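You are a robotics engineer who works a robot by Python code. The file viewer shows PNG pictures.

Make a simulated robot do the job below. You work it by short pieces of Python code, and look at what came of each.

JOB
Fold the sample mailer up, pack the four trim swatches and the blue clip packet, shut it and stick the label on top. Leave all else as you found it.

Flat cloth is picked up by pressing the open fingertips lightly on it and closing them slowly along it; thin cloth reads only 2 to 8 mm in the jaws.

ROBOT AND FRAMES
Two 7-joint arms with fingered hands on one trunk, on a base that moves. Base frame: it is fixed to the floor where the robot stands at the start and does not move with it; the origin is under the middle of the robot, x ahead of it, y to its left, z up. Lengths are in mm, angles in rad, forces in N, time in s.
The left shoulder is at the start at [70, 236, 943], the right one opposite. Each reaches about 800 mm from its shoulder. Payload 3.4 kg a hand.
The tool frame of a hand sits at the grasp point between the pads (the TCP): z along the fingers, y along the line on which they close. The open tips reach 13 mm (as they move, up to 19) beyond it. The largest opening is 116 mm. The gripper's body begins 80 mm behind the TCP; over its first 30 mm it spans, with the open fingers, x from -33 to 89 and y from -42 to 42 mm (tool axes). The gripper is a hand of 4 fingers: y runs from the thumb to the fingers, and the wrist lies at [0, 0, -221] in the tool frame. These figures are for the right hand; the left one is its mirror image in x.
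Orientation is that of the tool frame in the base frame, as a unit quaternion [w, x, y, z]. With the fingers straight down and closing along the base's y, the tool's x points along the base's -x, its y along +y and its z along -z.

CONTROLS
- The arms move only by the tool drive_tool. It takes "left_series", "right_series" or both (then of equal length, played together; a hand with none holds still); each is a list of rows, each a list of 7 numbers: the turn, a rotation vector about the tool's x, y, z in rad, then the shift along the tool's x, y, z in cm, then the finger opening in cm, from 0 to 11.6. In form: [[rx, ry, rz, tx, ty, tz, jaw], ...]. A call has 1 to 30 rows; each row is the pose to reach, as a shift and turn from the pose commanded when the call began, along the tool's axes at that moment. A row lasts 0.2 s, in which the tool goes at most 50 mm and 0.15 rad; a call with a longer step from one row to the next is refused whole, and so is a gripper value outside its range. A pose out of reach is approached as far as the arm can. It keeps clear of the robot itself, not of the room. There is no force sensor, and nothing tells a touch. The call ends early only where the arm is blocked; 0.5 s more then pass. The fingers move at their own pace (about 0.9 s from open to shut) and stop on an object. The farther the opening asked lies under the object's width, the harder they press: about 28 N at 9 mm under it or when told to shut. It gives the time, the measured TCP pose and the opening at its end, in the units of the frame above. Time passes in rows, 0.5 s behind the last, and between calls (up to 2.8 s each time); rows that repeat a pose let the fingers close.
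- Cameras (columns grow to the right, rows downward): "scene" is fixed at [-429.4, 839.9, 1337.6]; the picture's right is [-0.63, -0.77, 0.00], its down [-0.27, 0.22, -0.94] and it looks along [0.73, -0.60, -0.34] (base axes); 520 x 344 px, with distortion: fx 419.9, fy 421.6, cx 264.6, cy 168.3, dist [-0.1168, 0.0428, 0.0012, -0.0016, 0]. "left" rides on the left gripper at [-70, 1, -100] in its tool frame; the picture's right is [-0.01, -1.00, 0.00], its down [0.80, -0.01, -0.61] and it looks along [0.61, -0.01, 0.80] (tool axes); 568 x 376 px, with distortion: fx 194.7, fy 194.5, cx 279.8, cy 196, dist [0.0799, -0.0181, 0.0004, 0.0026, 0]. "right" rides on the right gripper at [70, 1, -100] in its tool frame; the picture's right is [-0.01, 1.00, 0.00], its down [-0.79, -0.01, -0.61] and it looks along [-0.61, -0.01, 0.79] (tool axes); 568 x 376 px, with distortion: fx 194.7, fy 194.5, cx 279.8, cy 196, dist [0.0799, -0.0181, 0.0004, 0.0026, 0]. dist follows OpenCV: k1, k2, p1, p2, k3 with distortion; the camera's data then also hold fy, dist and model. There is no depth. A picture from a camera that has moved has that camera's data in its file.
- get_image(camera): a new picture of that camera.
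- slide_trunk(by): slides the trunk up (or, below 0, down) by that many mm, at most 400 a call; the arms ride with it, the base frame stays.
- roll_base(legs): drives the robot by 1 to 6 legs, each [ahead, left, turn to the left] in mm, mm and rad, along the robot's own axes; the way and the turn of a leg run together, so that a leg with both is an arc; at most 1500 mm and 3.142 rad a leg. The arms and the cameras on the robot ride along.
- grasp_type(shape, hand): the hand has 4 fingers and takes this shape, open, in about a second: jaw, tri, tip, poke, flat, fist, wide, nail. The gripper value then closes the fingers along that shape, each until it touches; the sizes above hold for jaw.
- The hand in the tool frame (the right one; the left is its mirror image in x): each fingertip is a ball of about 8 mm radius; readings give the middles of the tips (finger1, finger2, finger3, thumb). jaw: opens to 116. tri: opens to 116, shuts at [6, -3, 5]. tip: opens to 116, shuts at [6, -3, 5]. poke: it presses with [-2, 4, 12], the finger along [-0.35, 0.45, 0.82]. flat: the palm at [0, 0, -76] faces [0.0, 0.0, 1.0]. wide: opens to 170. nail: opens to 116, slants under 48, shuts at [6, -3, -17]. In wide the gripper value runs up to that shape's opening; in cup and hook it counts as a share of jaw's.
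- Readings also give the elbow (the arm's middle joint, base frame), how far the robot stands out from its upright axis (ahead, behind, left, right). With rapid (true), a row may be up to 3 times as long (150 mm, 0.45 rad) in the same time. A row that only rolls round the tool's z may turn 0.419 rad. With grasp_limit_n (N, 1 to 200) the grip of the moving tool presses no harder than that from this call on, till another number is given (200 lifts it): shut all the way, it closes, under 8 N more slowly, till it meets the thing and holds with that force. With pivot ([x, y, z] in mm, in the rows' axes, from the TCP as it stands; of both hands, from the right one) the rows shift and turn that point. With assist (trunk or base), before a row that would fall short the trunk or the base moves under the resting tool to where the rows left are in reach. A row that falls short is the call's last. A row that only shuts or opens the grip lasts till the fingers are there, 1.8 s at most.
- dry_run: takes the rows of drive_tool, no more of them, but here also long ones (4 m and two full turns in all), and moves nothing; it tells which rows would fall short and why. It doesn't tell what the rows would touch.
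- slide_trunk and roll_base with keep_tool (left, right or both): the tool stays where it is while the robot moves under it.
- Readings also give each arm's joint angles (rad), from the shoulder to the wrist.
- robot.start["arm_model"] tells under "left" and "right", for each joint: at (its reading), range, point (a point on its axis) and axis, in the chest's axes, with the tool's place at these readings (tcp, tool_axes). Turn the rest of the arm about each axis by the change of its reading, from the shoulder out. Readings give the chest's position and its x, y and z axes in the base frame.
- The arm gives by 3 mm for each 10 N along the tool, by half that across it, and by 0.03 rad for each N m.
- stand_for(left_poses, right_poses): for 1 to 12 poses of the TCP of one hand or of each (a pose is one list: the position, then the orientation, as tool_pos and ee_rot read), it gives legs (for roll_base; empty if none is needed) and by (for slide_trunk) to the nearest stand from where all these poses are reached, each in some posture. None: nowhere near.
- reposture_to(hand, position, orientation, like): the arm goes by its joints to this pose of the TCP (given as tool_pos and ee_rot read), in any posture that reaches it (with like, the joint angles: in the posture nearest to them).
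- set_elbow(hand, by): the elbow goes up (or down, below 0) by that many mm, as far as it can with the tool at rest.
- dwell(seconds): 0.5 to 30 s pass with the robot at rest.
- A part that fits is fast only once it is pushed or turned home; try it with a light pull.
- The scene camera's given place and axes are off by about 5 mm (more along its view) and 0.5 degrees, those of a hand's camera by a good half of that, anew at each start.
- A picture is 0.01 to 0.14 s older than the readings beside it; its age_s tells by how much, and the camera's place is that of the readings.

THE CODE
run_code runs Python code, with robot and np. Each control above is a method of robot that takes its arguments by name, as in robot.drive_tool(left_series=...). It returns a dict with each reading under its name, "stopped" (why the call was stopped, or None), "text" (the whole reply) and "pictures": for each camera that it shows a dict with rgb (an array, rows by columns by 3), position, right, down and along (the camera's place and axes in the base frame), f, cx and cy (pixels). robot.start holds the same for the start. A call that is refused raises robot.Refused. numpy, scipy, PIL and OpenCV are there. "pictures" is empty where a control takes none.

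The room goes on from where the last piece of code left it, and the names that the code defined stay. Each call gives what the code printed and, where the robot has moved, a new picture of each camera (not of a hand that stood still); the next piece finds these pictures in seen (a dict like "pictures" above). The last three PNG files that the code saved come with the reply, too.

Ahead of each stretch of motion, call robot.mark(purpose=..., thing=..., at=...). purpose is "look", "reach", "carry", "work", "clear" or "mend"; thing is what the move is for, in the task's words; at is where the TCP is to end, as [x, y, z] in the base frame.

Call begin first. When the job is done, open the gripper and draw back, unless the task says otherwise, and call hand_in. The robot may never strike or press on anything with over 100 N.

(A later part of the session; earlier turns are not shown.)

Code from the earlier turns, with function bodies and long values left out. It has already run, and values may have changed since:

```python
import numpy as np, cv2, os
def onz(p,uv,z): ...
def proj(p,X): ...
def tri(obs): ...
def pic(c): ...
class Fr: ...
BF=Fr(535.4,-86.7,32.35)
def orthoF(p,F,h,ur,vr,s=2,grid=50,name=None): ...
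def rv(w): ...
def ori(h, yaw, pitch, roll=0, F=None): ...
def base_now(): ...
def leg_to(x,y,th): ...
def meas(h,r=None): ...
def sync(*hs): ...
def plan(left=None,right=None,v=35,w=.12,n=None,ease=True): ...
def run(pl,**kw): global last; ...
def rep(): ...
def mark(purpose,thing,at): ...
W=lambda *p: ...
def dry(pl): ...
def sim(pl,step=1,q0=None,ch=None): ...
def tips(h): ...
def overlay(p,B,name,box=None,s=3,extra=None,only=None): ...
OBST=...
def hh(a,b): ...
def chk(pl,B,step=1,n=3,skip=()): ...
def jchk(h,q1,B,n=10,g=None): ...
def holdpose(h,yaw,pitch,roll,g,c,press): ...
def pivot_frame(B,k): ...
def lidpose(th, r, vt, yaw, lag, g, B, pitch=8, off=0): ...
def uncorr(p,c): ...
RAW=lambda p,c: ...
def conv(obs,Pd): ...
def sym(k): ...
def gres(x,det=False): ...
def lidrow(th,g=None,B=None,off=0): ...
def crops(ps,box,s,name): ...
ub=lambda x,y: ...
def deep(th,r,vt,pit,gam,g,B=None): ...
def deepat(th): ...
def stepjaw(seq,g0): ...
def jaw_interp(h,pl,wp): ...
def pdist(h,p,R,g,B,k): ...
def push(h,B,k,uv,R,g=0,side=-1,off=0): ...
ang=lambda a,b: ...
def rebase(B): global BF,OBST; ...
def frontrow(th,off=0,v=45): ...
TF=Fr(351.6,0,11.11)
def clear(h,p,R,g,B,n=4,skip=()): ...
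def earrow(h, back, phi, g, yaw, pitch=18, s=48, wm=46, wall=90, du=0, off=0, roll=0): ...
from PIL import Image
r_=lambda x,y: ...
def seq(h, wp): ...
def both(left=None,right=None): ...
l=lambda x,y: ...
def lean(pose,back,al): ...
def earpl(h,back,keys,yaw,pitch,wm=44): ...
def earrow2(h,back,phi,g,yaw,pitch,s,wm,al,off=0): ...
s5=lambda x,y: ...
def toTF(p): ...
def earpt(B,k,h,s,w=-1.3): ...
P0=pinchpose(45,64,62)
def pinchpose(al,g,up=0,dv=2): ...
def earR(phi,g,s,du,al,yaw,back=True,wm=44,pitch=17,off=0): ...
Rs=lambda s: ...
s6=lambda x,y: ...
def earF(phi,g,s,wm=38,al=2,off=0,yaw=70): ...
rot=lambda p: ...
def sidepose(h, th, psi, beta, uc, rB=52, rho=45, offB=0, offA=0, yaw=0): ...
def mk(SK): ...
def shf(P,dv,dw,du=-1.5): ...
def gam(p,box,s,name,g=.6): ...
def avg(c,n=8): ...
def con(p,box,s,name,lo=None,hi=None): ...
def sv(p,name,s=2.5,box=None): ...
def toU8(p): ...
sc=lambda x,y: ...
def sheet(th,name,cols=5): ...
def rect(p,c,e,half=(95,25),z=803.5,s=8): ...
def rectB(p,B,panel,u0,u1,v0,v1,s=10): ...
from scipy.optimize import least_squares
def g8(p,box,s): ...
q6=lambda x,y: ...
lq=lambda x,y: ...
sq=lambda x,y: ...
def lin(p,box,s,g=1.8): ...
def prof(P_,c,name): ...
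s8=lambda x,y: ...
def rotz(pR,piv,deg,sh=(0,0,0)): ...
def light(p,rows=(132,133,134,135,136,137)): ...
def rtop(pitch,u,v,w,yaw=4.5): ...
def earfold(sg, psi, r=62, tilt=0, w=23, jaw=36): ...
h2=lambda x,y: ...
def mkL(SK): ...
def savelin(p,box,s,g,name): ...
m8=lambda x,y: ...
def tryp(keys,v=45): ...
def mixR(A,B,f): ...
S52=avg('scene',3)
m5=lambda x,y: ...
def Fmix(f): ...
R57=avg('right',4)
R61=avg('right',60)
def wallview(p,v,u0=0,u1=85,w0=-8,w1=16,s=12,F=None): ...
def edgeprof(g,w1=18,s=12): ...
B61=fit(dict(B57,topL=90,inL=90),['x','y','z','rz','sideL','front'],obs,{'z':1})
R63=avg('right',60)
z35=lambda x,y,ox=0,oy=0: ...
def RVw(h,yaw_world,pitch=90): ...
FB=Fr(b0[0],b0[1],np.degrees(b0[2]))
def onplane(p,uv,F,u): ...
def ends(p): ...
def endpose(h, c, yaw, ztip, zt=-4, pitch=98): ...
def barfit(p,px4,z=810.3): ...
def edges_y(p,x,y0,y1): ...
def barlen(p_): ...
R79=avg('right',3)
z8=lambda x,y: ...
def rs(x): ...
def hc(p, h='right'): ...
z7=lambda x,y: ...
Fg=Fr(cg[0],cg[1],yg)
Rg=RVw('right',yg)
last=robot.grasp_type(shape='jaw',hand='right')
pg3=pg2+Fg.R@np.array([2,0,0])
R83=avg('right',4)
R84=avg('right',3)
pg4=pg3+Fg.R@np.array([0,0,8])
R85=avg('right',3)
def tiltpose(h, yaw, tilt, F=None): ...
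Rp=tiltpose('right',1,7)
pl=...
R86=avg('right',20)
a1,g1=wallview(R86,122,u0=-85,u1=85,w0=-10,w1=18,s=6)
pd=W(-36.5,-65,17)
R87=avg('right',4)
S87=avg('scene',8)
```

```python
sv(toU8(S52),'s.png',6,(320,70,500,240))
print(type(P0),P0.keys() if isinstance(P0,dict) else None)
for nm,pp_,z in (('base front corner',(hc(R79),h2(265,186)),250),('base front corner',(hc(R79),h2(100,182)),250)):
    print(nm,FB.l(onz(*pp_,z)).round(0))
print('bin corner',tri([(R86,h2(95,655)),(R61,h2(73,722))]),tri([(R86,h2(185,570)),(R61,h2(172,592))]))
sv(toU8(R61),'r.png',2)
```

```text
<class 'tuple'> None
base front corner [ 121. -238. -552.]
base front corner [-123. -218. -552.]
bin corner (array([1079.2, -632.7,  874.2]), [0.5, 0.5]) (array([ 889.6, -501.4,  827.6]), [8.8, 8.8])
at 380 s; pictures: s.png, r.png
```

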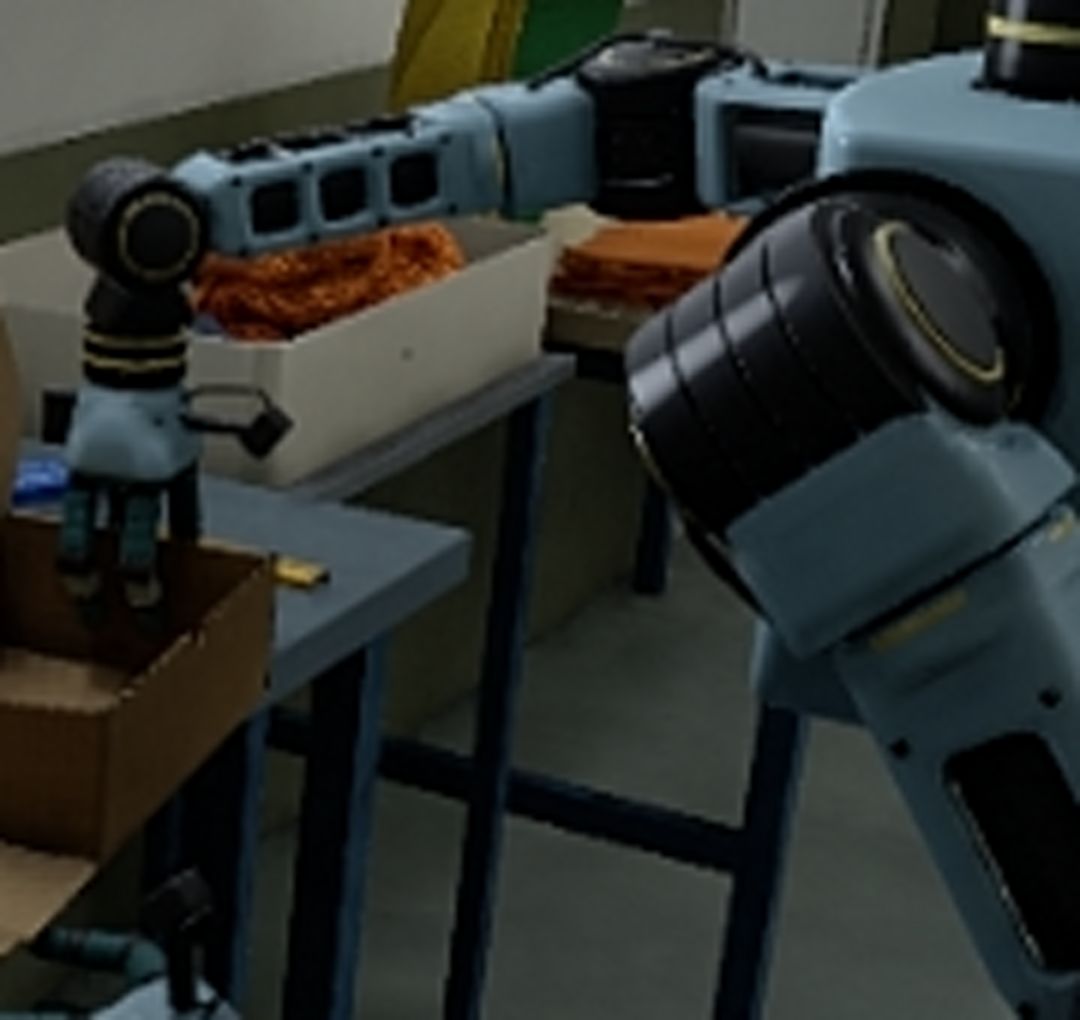

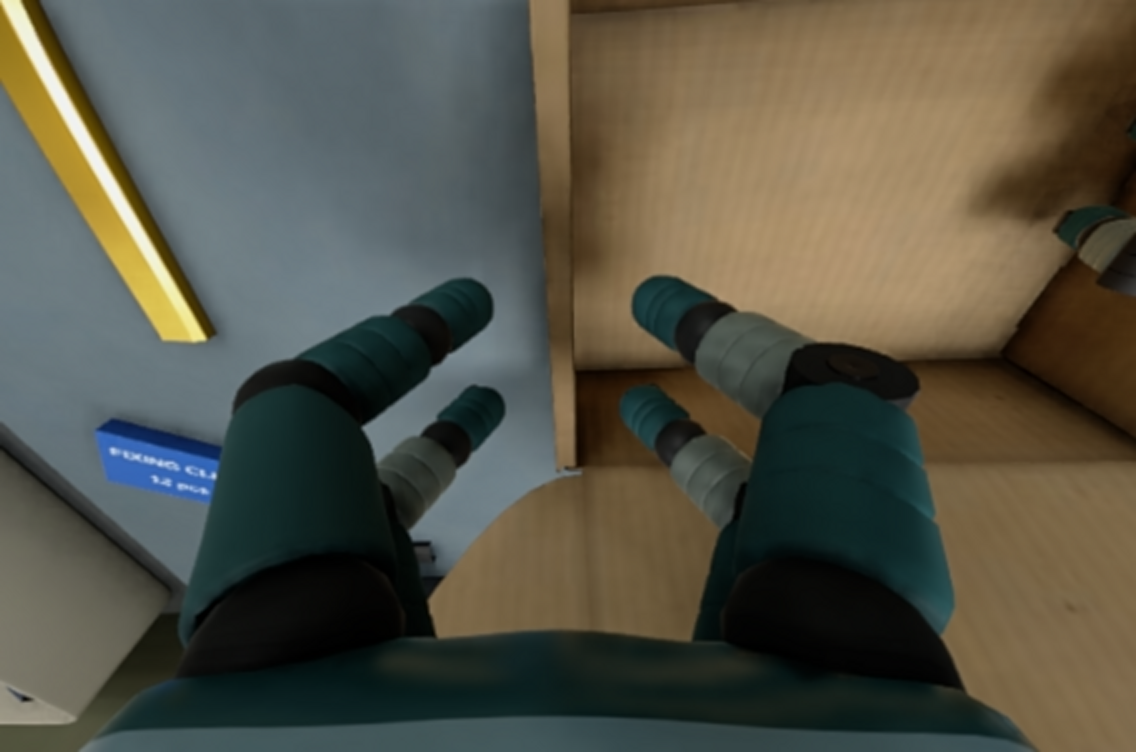

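```python
pk=np.array([730,-456,801.5]);tN=TF.w([-110,-150,0]);thN=np.radians(TF.a)
b0=base_now();FB=Fr(b0[0],b0[1],np.degrees(b0[2]));FN=Fr(tN[0],tN[1],TF.a)
pk_rel=FN.l(pk);pk_rel[2]=95;print(pk_rel)
pT=FB.w(pk_rel);RT=ori('right',73.5-TF.a,90,180,FB)
pl=plan(right=[(W(-70,-150,118),RVw('right',22),70,45),(pT,RT,70,45)],w=.14)
chk(pl,B61,3,1);sim(pl,30)
mark('reach','blue clip packet',pk+[0,0,95])
if dry(pl):
    r=run(pl,grasp_limit_n=200)
    leg=leg_to(tN[0],tN[1],thN);print(leg)
    last=robot.roll_base(legs=[leg]);print(last['stopped'],last['robot x, y, heading']);sync();rep()
R88=avg('right',4);L88=avg('left',4);S88=avg('scene',6);sv(toU8(R88),'r.png',2);sv(toU8(L88),'l.png',2);sv(toU8(S88),'s.png',2)
```

```text
[ 393.44031007 -370.36924451   95.        ]
r 0 [-43. -79. 114.] [(18, 'front', 'tipc+')] hands 464
r 3 [ -90. -192.  117.] [(21, 'sideR', 'tipb+')] hands 559
r 6 [-146. -286.  110.] [(91, 'gold', 'tipb-')] hands 632
r 9 [-199. -349.   95.] [(89, 'table', 'tipb-')] hands 695
right 0 [-43. -79. 114.] [ 1.63  0.35 -1.67  1.25  1.59 -1.59 -0.73] 0 0.0 d 501.0 elb [-255. -277.  348.]
right 9 [-199. -349.   95.] [ 1.34  1.5  -1.39  2.04  1.54 -1.53 -2.12] 0 0.0 d 352.0 elb [-474. -481.  329.]
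rows 10 every row is in reach
t 383.6
left F [-300.6  450.2  151.1] err [ 0.6 -0.9  1.1] rot [-0.002 -0.006 -0.001] gap 0.0 q [ 1.19  2.   -1.13  2.28  1.74 -1.53 -0.91] elb [-601.  518.  377.]
right F [-199.5 -349.9   96.8] err [-0.2 -0.4  1.8] rot [-0.002 -0.005 -0.001] gap 69.2 q [ 1.57  1.5  -1.62  2.05  1.54 -1.52 -2.1 ] elb [-476. -485.  332.]
[364.1402716860794, -57.27479965346462, 0.0019060798965699899]
None [271.5, -164.3, 0.192]
t 386.1
left F [ 56.2 396.5 151.7] err [0. 0. 0.] rot [0. 0. 0.] gap 0.0 q [ 1.19  2.   -1.13  2.28  1.75 -1.53 -0.91] elb [-242.  462.  374.]
right F [ 161.9 -404.7   96.1] err [0. 0. 0.] rot [0. 0. 0.] gap 69.2 q [ 1.57  1.5  -1.62  2.06  1.54 -1.52 -2.1 ] elb [-113. -537.  332.]
at 386 s; pictures: scene, right, left, r.png, l.png, s.png
```

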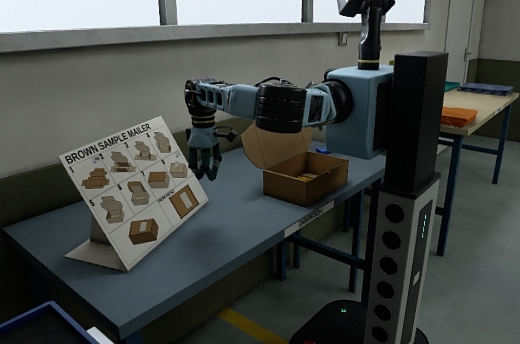

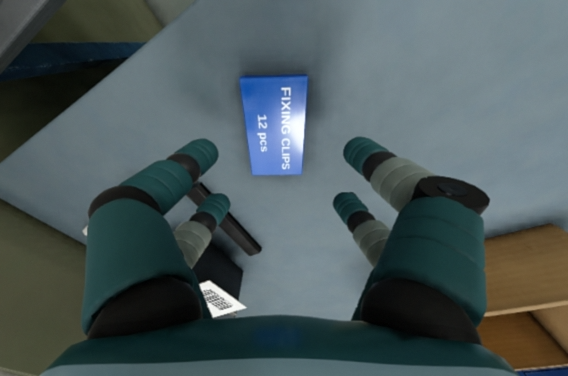

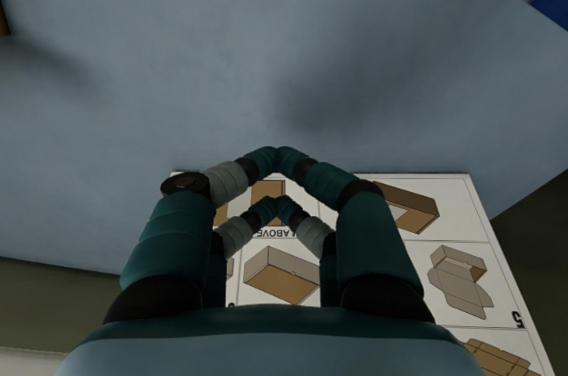

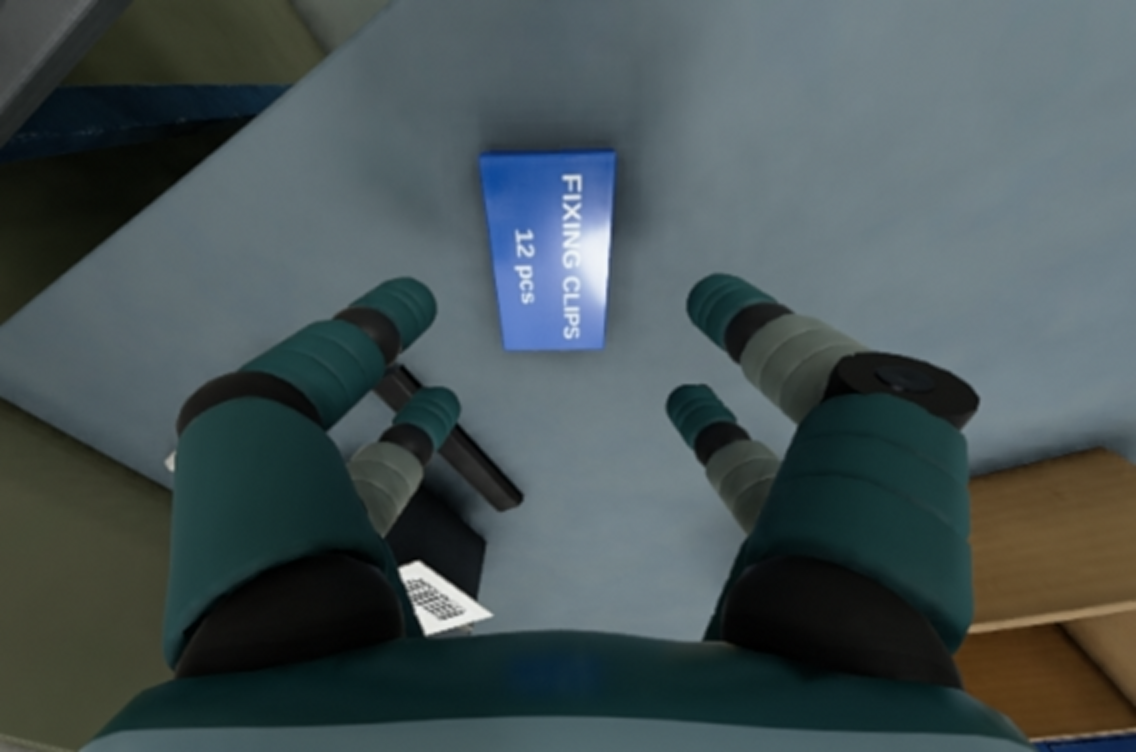

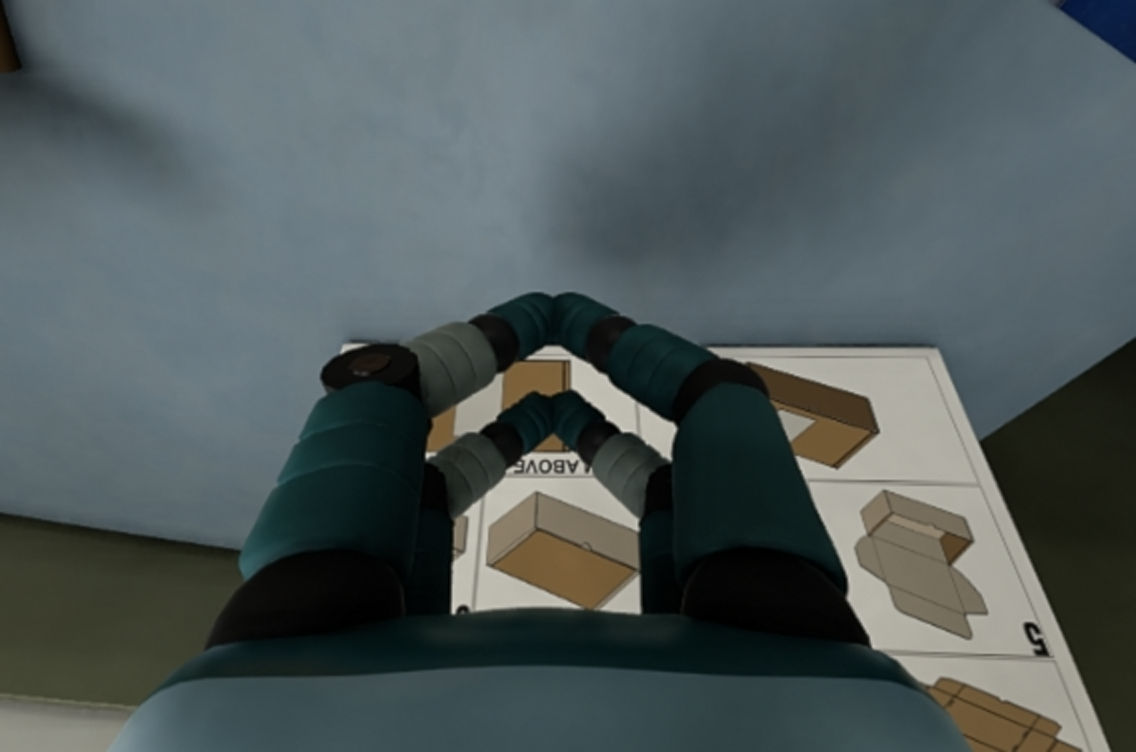

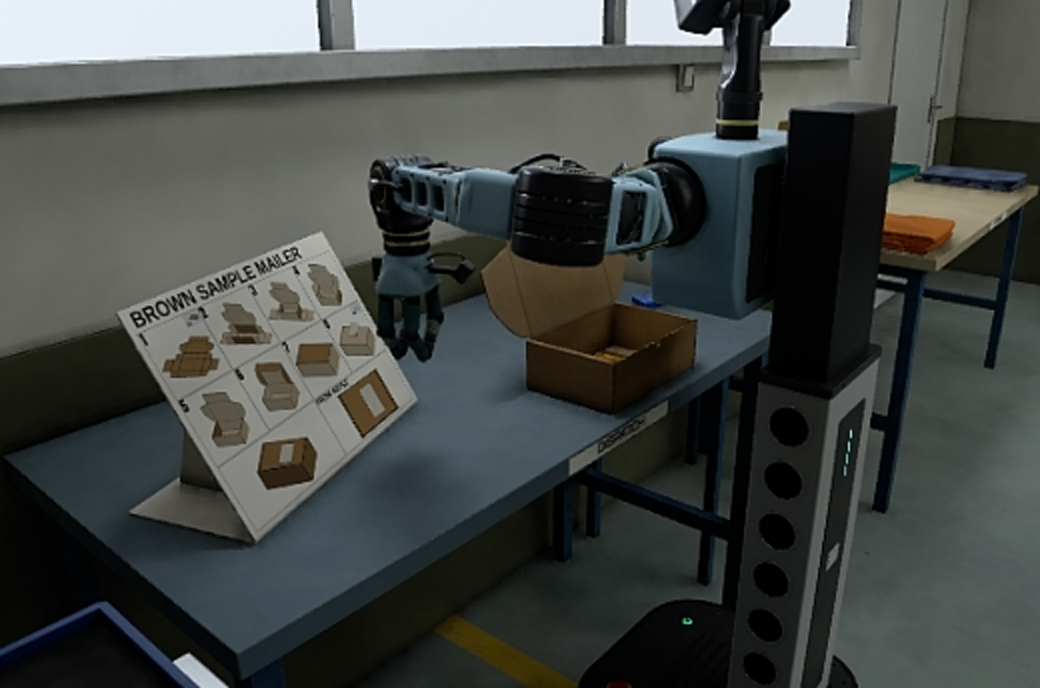

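```python
cp_,yp=barfit(hc(R88),[h2(480,155),h2(505,350),h2(616,150),h2(604,349)],z=815)
Rk_=RVw('right',yp);pp=np.r_[cp_[:2],813.5]
mark('reach','blue clip packet',pp)
r=run(both(right=[(pp+[0,0,45],Rk_,66,1),(pp+[0,0,12],Rk_,66,1),(pp,Rk_,66,3)]));print(tips('right'))
r=run(both(right=[(pp,Rk_,30,1)]),grasp_limit_n=8);print(last['right_fingertips'],tips('right'))
R89=pic('right')
mark('carry','blue clip packet',pp+[0,0,24])
r=run(both(right=[(pp+[0,0,24],Rk_,30,3)]));print(last['right_fingertips'])
R90=pic('right')
Image.fromarray(np.concatenate([np.array(lin(p_,(195,60,375,260),3,1.2)) for p_ in (R89,R90)],1)).save('a.png')
```

```text
centre [ 732.1 -452.4  815. ] yaw 73.9 len 89.9 top width 53.4
t 387.7
left F [ 57.3 397.  150.5] err [ 1.1  0.5 -1.2] rot [0. 0. 0.] gap 0.0 q [ 1.19  2.   -1.14  2.28  1.74 -1.53 -0.91] elb [-239.  464.  378.]
right F [ 169.2 -402.    17.9] err [1.  1.2 6.4] rot [0.022 0.01  0.004] gap 64.4 q [ 1.41  1.42 -1.69  1.95  1.47 -1.32 -2.13] elb [ -92. -537.  321.]
[[ 124.4 -400.8   13.2]
 [ 142.1 -366.8   15.7]
 [ 214.5 -403.9   12.6]
 [ 196.9 -436.9   11.9]]
t 389.6
left F [ 55.8 396.6 150.6] err [-0.4  0.1 -1.1] rot [ 0.    -0.002  0.   ] gap 0.0 q [ 1.19  2.   -1.13  2.28  1.74 -1.53 -0.91] elb [-239.  464.  378.]
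right F [ 166.8 -400.5   21.3] err [-1.4  2.7  9.8] rot [0.023 0.013 0.007] gap 32.6 q [ 1.41  1.43 -1.69  1.96  1.47 -1.32 -2.14] elb [ -98. -535.  318.]
[[18.6, 22.2, 4.7], [-19.3, 35.5, 4.6], [-19.0, -22.8, 3.6], [18.7, -22.4, 5.6]] [[ 138.5 -407.    16.8]
 [ 143.8 -367.2   17.8]
 [ 195.7 -393.8   17.5]
 [ 178.3 -427.2   14.9]]
t 390.8
left F [ 59.2 394.9 151.6] err [ 2.9 -1.6 -0.1] rot [0.002 0.002 0.   ] gap 0.0 q [ 1.19  2.   -1.13  2.28  1.74 -1.53 -0.91] elb [-239.  464.  378.]
right F [ 169.8 -403.    34.3] err [ 1.5  0.2 -1.2] rot [ 0.005  0.003 -0.001] gap 30.5 q [ 1.43  1.44 -1.66  1.99  1.46 -1.37 -2.11] elb [ -97. -537.  322.]
[[19.0, 23.0, 5.0], [-19.2, 19.6, 4.9], [-18.8, -30.9, 5.8], [19.1, -22.3, 4.3]]
at 391 s; pictures: scene, right, a.png
```

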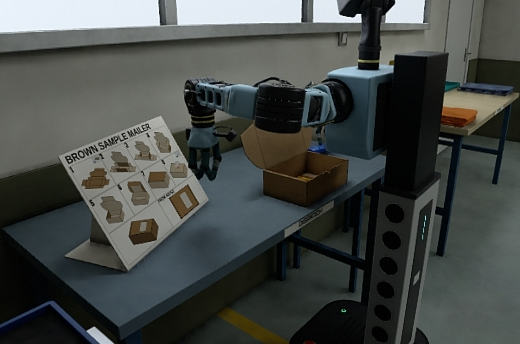

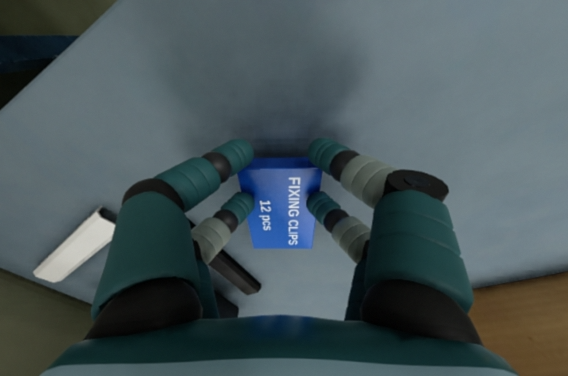

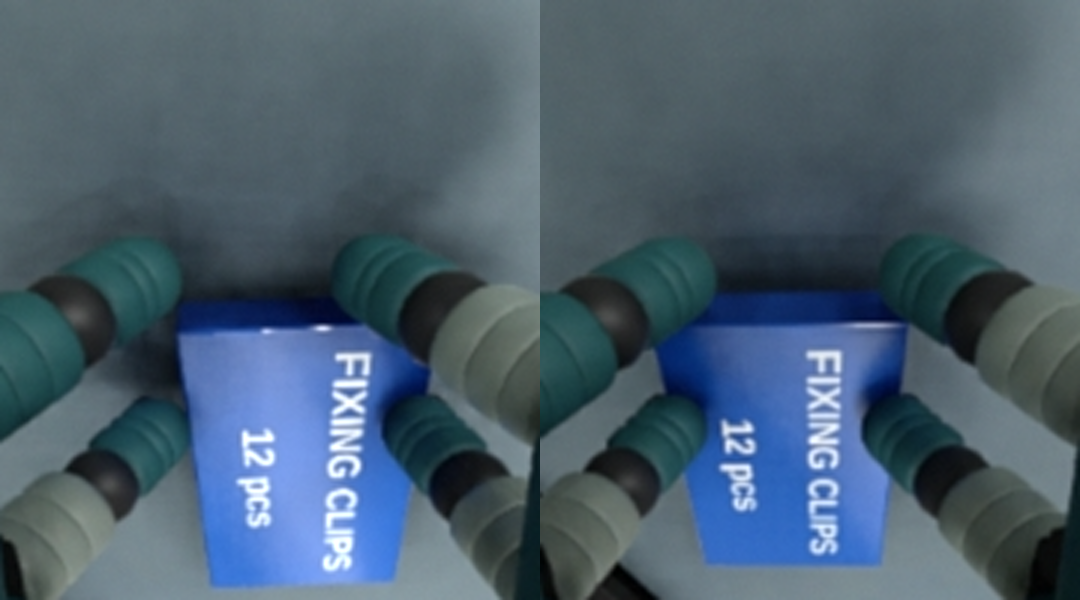

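```python
R91=avg('right',10);savelin(R91,(200,120,370,270),6,1.6,'a.png')
savelin(R88,(225,60,325,190),7,1.6,'b.png')
print(last['right_fingertips'],meas('right')[0])
S91=avg('scene',20);savelin(S91,(295,125,345,165),20,2,'c.png')
```

```text
[[19.0, 23.0, 5.0], [-19.2, 19.6, 4.9], [-18.8, -30.9, 5.8], [19.1, -22.3, 4.3]] [ 733.6 -451.9  836.3]
at 391 s; pictures: a.png, b.png, c.png
```

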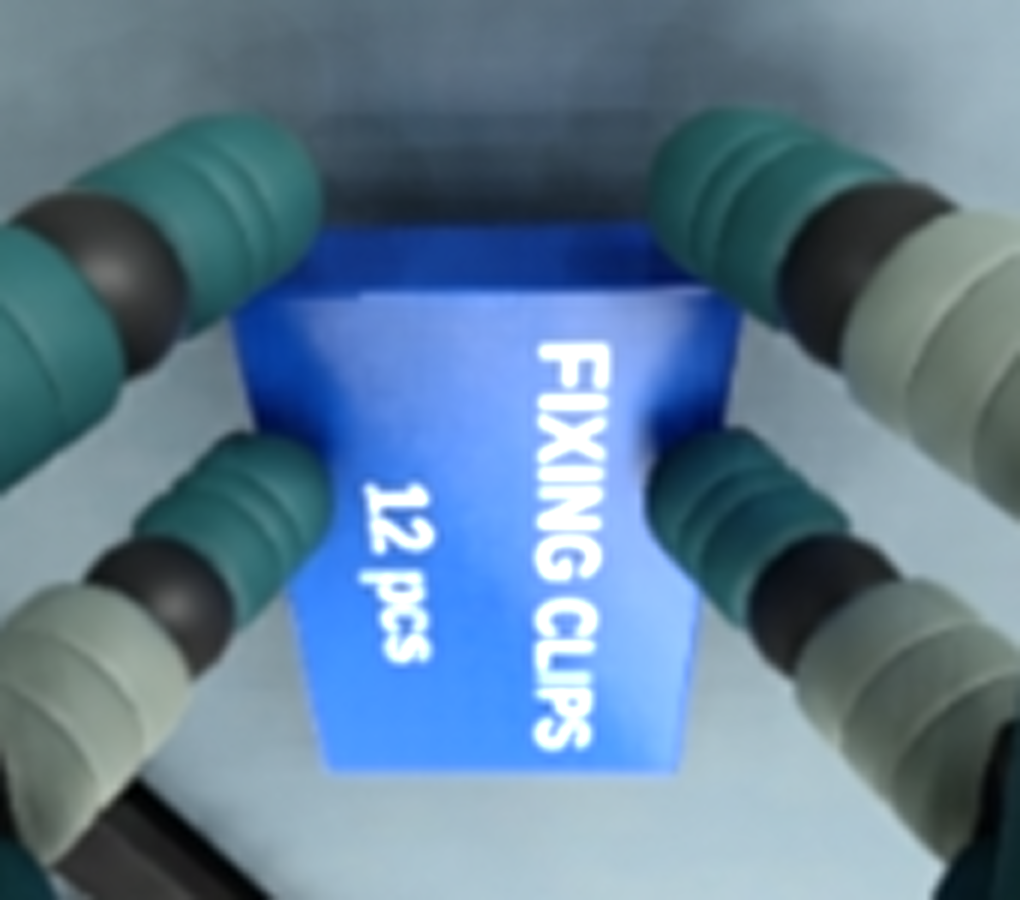

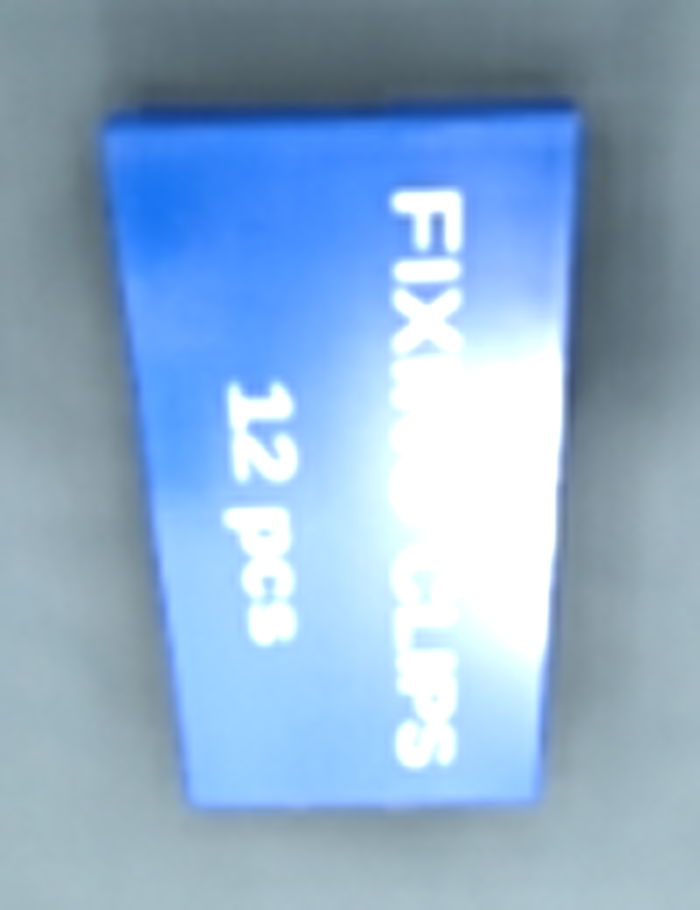

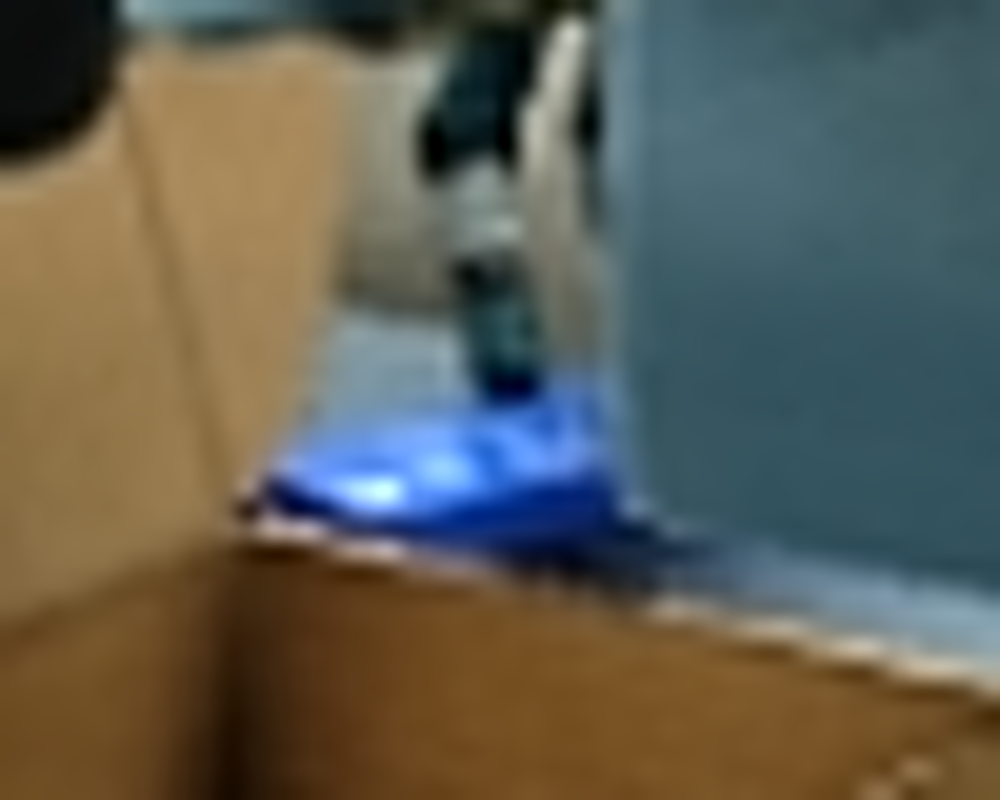

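```python
def pnp(p,px4,Lx,Wy,x0):
    M=np.array([[-Lx/2,-Wy/2,0],[-Lx/2,Wy/2,0],[Lx/2,-Wy/2,0],[Lx/2,Wy/2,0]])
    f=lambda x:np.ravel(proj(p,M@rv(x[3:]).T+x[:3])-np.array(px4))
    s=least_squares(f,x0);return M@rv(s.x[3:]).T+s.x[:3],s.fun.round(1)
z6=lambda x,y:np.array([200+(x+.5)/6-.5,120+(y+.5)/6-.5])
pT,RT=meas('right')
X,res_=pnp(hc(R91),[z6(232,300),z6(745,288),z6(330,772),z6(678,770)],89.9,53.4,[740,-420,815,0,0,1.29]);print(X.round(1),res_,((X-pT)@RT).round(1))
z3=lambda x,y:np.array([195+(x+.5)/3-.5,60+(y+.5)/3-.5])
X,res_=pnp(hc(R89),[z3(180,334),z3(432,322),z3(212,586),z3(394,580)],89.9,53.4,[740,-420,815,0,0,1.29]);print(X.round(1),res_)
z7b=lambda x,y:np.array([225+(x+.5)/7-.5,60+(y+.5)/7-.5])
X,res_=pnp(hc(R88),[z7b(104,126),z7b(582,114),z7b(190,806),z7b(543,802)],89.9,53.4,[740,-420,815,0,0,1.29]);print(X.round(1),res_)
print(tri([(R88,z7b(104,126)),(R63,z35(193,841))]),tri([(R88,z7b(582,114)),(R63,z35(176,755))]),tri([(R88,z7b(543,802)),(R57,z35(828,649,525,100))]),tri([(R88,z7b(190,806)),(R57,z35(836,721,525,100))]))
```

```text
[[ 758.2 -461.   829.8]
 [ 706.6 -447.2  830.5]
 [ 781.3 -374.5  822.4]
 [ 729.7 -360.6  823.1]] [-0.1 -0.1  0.1  0.   0.4  0.1 -0.4 -0. ] [[  2.  -26.2   6.3]
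 [  3.   27.2   5.9]
 [-87.6 -24.4  14.1]
 [-86.5  29.   13.7]]
[[ 743.6 -454.3  811.8]
 [ 691.8 -441.5  812.2]
 [ 765.2 -367.1  812.5]
 [ 713.3 -354.2  812.9]] [-0.3 -0.1  0.3 -0.1  1.1  0.1 -1.   0.2]
[[ 745.5 -502.7  816.4]
 [ 694.2 -488.   816.5]
 [ 770.4 -416.4  814.7]
 [ 719.1 -401.6  814.7]] [-0.1 -0.1  0.1 -0.1  0.7  0.2 -0.7  0.1]
(array([ 744.2, -508. ,  814.2]), [1.3, 1.3]) (array([ 693. , -492.8,  812.9]), [1.0, 1.0]) (array([ 717.2, -406.7,  812.8]), [1.2, 1.2]) (array([ 770.1, -422. ,  812.8]), [1.1, 1.1])
at 391 s; pictures: none, as the robot has not moved
```

```python
mark('mend','blue clip packet',pp+[0,0,9])
Fp=Fr(pp[0],pp[1],yp)
r=run(both(right=[(pp+[0,0,9],Rk_,30,2),(pp+[0,0,9],Rk_,84,2),(pp+Fp.R@np.array([42,0,22]),Rk_,84,2)]),grasp_limit_n=200);print(last['right_fingertips'],tips('right'))
R92=avg('right',6);sv(toU8(R92),'r.png',2)
```

```text
t 393.9
left F [ 58.9 395.  151.4] err [ 2.7 -1.5 -0.3] rot [0.002 0.002 0.   ] gap 0.0 q [ 1.19  2.   -1.13  2.28  1.74 -1.53 -0.91] elb [-246.  463.  376.]
right F [ 189.6 -365.6   33.1] err [ 2.1  0.3 -0.4] rot [ 0.005  0.003 -0.001] gap 84.4 q [ 1.42  1.32 -1.65  1.96  1.45 -1.38 -2.01] elb [ -65. -525.  314.]
[[19.4, 50.2, 5.0], [-18.2, 49.9, 4.9], [-18.8, -49.8, 5.1], [18.6, -50.1, 5.0]] [[ 136.  -359.8   28.3]
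 [ 153.5 -326.5   28.5]
 [ 242.4 -371.6   27.8]
 [ 225.6 -405.    27.8]]
at 394 s; pictures: scene, right, r.png
```

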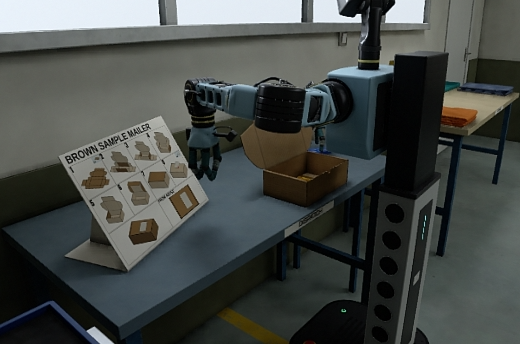

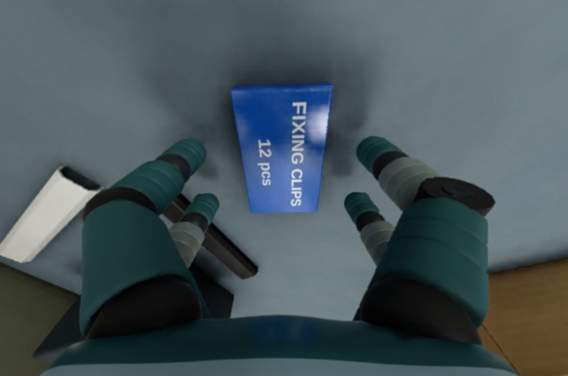

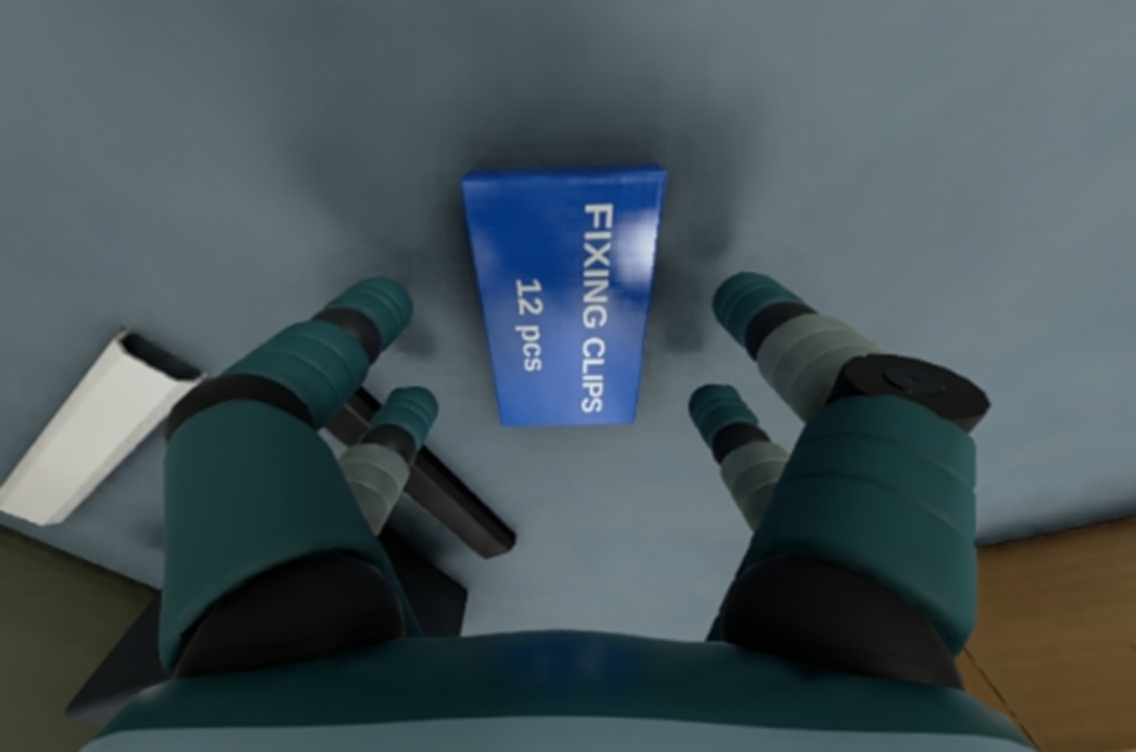

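```python
cp_,yp=barfit(hc(R92),[h2(463,180),h2(500,425),h2(667,172),h2(635,423)],z=814)
Rk_=RVw('right',yp);pp=np.r_[cp_[:2],815]
mark('reach','blue clip packet',pp)
r=run(both(right=[(pp,Rk_,80,3)]));print(tips('right'))
R93=pic('right')
if meas('right')[0][2]-815<3:
    r=run(both(right=[(pp,Rk_,62,1),(pp,Rk_,40,1)]),grasp_limit_n=6);print(last['right_fingertips'],tips('right'))
R94=pic('right')
Image.fromarray(np.concatenate([np.array(lin(p_,(185,60,385,260),3,1.3)) for p_ in (R93,R94)],1)).save('a.png')
```

```text
centre [ 742.3 -411.1  814. ] yaw 74.5 len 89.4 top width 53.9
t 395.1
left F [ 59.  395.1 151.3] err [ 2.8 -1.5 -0.4] rot [0.002 0.002 0.   ] gap 0.0 q [ 1.19  2.   -1.13  2.28  1.74 -1.53 -0.91] elb [-246.  463.  376.]
right F [ 186.9 -363.4   12.5] err [ 0.7  1.3 -0.5] rot [ 0.004  0.006 -0.   ] gap 79.0 q [ 1.38  1.3  -1.66  1.94  1.42 -1.33 -2.01] elb [ -61. -524.  311.]
[[ 135.4 -359.7    7.6]
 [ 153.7 -325.4    8.5]
 [ 238.1 -368.3    8.4]
 [ 221.7 -402.     7.6]]
t 396.8
left F [ 59.1 395.  151.3] err [ 2.9 -1.5 -0.4] rot [-0.     0.002 -0.   ] gap 0.0 q [ 1.19  2.   -1.13  2.28  1.74 -1.53 -0.91] elb [-246.  463.  376.]
right F [ 187.  -363.4   12.4] err [ 0.8  1.3 -0.6] rot [ 0.004  0.006 -0.   ] gap 50.9 q [ 1.38  1.3  -1.66  1.94  1.42 -1.33 -2.01] elb [ -61. -524.  311.]
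[[20.3, 33.2, 5.4], [-18.6, 32.7, 5.5], [-18.9, -32.8, 3.4], [19.0, -33.9, 4.4]] [[ 148.2 -366.7    7.2]
 [ 166.1 -332.1    7.1]
 [ 224.8 -361.2    8.8]
 [ 208.8 -395.6    7.7]]
at 397 s; pictures: scene, right, a.png
```

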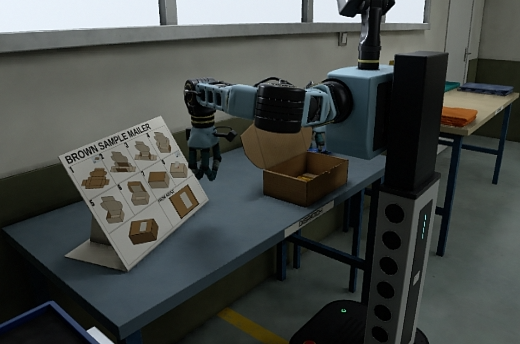

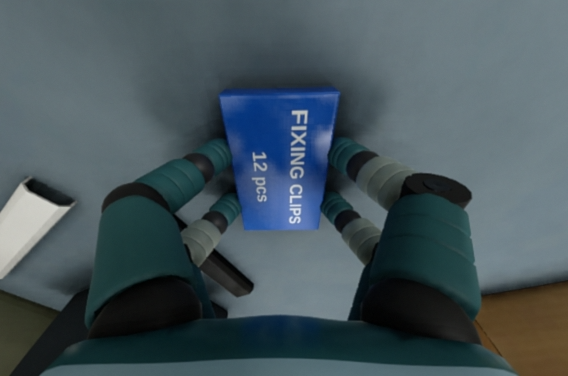

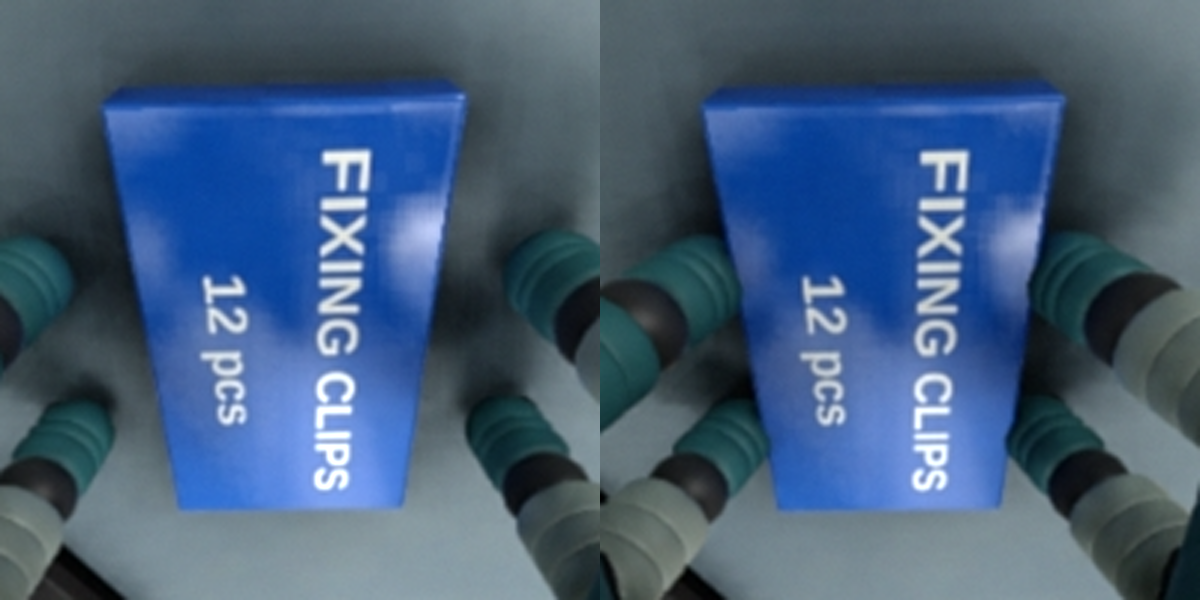

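```python
OBST.pop('gold',None);OBST.pop('packet',None)
B61['y']=0.3
def lean(R,fwd,left=0):
    # lean the wrist toward +u by fwd and toward +v by left degrees
    return rv(BF.R@np.radians([-left,fwd,0]))@R
wp=[(pp+[0,0,18],Rk_,40,9),(W(150,-365,70),lean(ori('right',50,90,180),3),40,32),(W(62,-290,114),lean(ori('right',25,90,180),14),40,36),(W(30,-170,120),lean(ori('right',8,90,180),16),40,40),(W(10,-20,118),lean(ori('right',1,90,180),6),40,40),(W(2,49,106),ori('right',1,90,180),40,30)]
pl=plan(right=wp,w=.13);sim(pl,2);chk(pl,B61,2,3);dry(pl)
```

```text
right 0 [ 186. -365.   15.] [ 1.27  1.3  -1.54  1.94  1.4  -1.36 -2.02] 0 0.0 d 373.0 elb [ -65. -523.  305.]
right 2 [ 182. -365.   39.] [ 1.22  1.32 -1.42  1.97  1.43 -1.45 -1.96] 0 0.0 d 367.0 elb [ -70. -525.  306.]
right 4 [ 136. -360.   79.] [ 1.25  1.42 -1.34  2.13  1.53 -1.58 -1.67] 0 0.0 d 330.0 elb [ -94. -534.  319.]
right 6 [  85. -319.  106.] [ 1.33  1.41 -1.35  2.29  1.67 -1.7  -1.25] 0 0.0 d 292.0 elb [ -89. -533.  323.]
right 8 [  50. -262.  117.] [ 1.47  1.28 -1.48  2.39  1.78 -1.7  -0.8 ] 0 0.0 d 267.0 elb [ -55. -521.  326.]
right 10 [  32. -181.  120.] [ 1.61  0.97 -1.61  2.38  1.85 -1.59 -0.32] 0 0.0 d 268.0 elb [  18. -476.  340.]
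right 12 [  19. -100.  120.] [ 1.68  0.63 -1.65  2.34  1.82 -1.47  0.03] 0 0.0 d 280.0 elb [  76. -405.  357.]
right 14 [ 10. -24. 118.] [ 1.73  0.29 -1.66  2.21  1.77 -1.41  0.3 ] 0 0.0 d 312.0 elb [ 106. -318.  374.]
right 16 [  3.  36. 109.] [ 1.75  0.03 -1.68  2.06  1.7  -1.39  0.42] 0 0.0 d 347.0 elb [ 109. -247.  380.]
right 17 [  2.  49. 106.] [ 1.75 -0.02 -1.68  2.02  1.68 -1.39  0.44] 0 0.0 d 356.0 elb [ 108. -232.  379.]
r 0 [ 186. -365.   15.] [(3, 'table', 'tipc+'), (43, 'black', 'midb-'), (76, 'label', 'knub-')] hands 669
r 2 [ 182. -365.   39.] [(26, 'table', 'tipb-'), (56, 'black', 'tipb-'), (81, 'label', 'knub-')] hands 668
r 4 [ 136. -360.   79.] [(64, 'table', 'tipb-'), (110, 'dustR', 'knub+'), (116, 'black', 'tipb-')] hands 647
r 6 [  85. -319.  106.] [(69, 'dustR', 'knub+'), (88, 'table', 'tipb-'), (137, 'sideR', 'knub+')] hands 597
r 8 [  50. -262.  117.] [(45, 'dustR', 'prob+'), (90, 'lid', 'knub+'), (91, 'sideR', 'midb+')] hands 539
r 10 [  32. -181.  120.] [(24, 'sideR', 'tipb+'), (24, 'topR', 'tipb+'), (28, 'inR', 'tipb+')] hands 458
r 12 [  19. -100.  120.] [(16, 'topR', 'tipb-'), (17, 'inR', 'tipb-'), (17, 'sideR', 'tipb-')] hands 379
r 14 [ 10. -24. 118.] [(51, 'back', 'tipb-'), (51, 'lid', 'tipb-'), (67, 'inR', 'disb-')] hands 304
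r 16 [  3.  36. 109.] [(53, 'inL', 'disb+'), (53, 'topL', 'disb+'), (54, 'back', 'tipb-')] hands 247
r 17 [  2.  49. 106.] [(40, 'inL', 'disb+'), (40, 'topL', 'disb+'), (46, 'eBL', 'tipb+')] hands 235
rows 18 every row is in reach
at 397 s; pictures: scene
```

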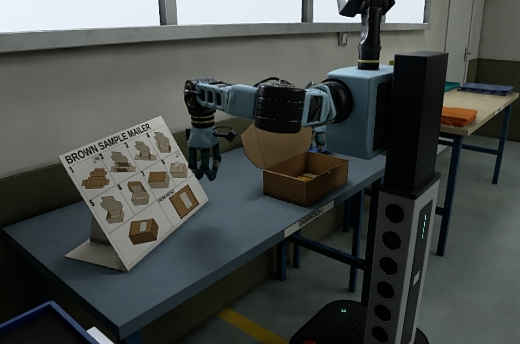

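```python
Rb0=ori('right',1,90,180)
wp=[(pp+[0,0,18],Rk_,40,9),(W(150,-365,72),lean(ori('right',50,90,180),3),40,32),(W(56,-290,120),lean(ori('right',25,90,180),14),40,36),(W(24,-170,129),lean(ori('right',8,90,180),17),40,40),(W(8,-20,120),lean(Rb0,6),40,40),(W(2,49,104),Rb0,40,30)]
pl=plan(right=wp,w=.13)
mark('carry','blue clip packet',W(2,50,16))
if dry(pl): r=run(pl)
print(last['right_fingertips'])
R95=avg('right',4);overlay(toU8(R95),B61,'r.png',s=2,only=['base','front','back','inL','inR','topL','topR'])
```

```text
rows 18 every row is in reach
t 401.1
left F [ 58.  396.6 150.7] err [ 1.7  0.1 -1. ] rot [-0.     0.002 -0.   ] gap 0.0 q [ 1.2   2.   -1.13  2.28  1.75 -1.54 -0.9 ] elb [-240.  460.  376.]
right F [  3.7  49.  105.4] err [1.7 0.  1.4] rot [-0.001  0.006 -0.001] gap 50.9 q [ 1.7  -0.02 -1.65  2.02  1.66 -1.44  0.44] elb [ 112. -238.  364.]
[[18.4, 33.2, 4.2], [-18.6, 32.7, 5.5], [-18.9, -32.8, 3.4], [19.0, -33.9, 4.4]]
at 401 s; pictures: scene, right, r.png
```

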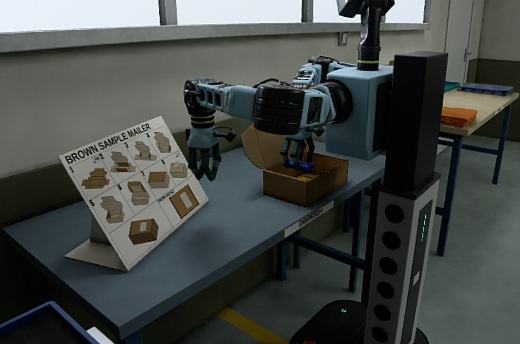

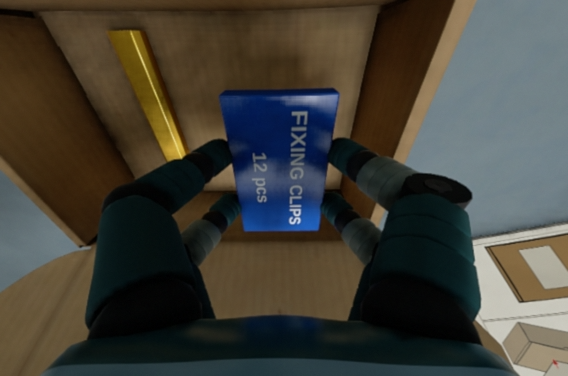

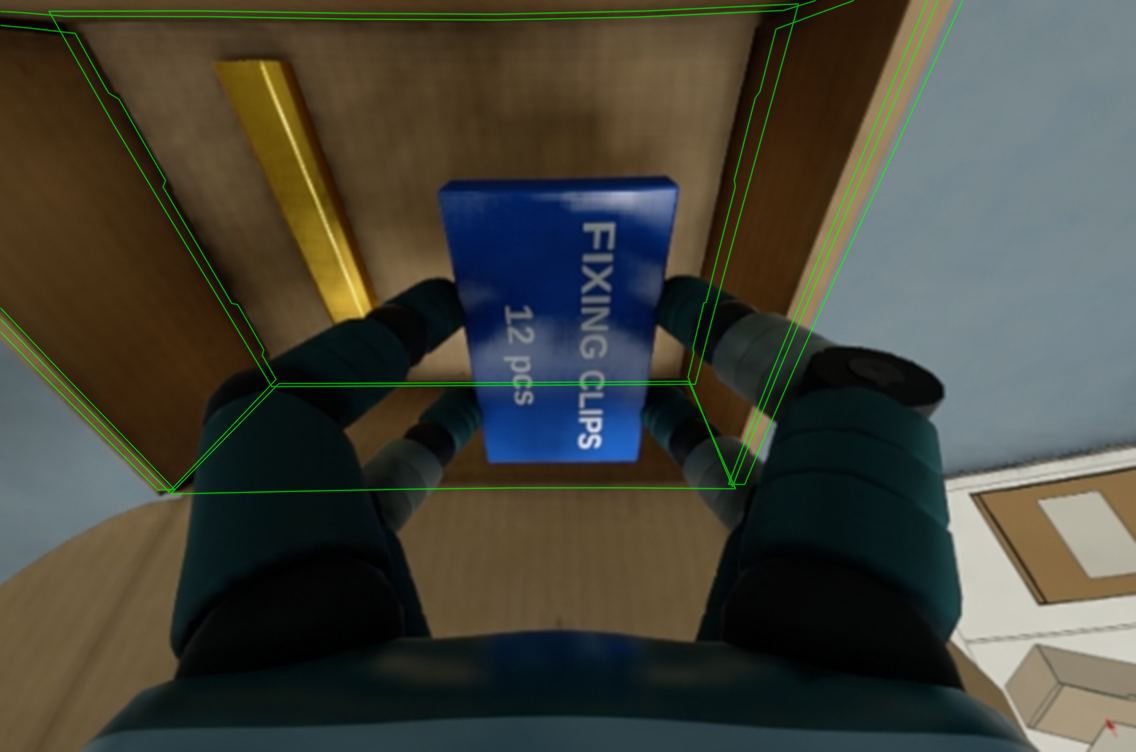

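```python
savelin(R88,(170,165,280,325),6,2.6,'a.png');savelin(R92,(0,150,280,370),4,2.0,'b.png')
orthoF(toU8(dict(R92,rgb=np.clip(R92['rgb']*1.6,0,255))),TF,8,(330,640),(-640,-320),s=3,grid=20,name='c.png')
```

```text
at 401 s; pictures: a.png, b.png, c.png
```

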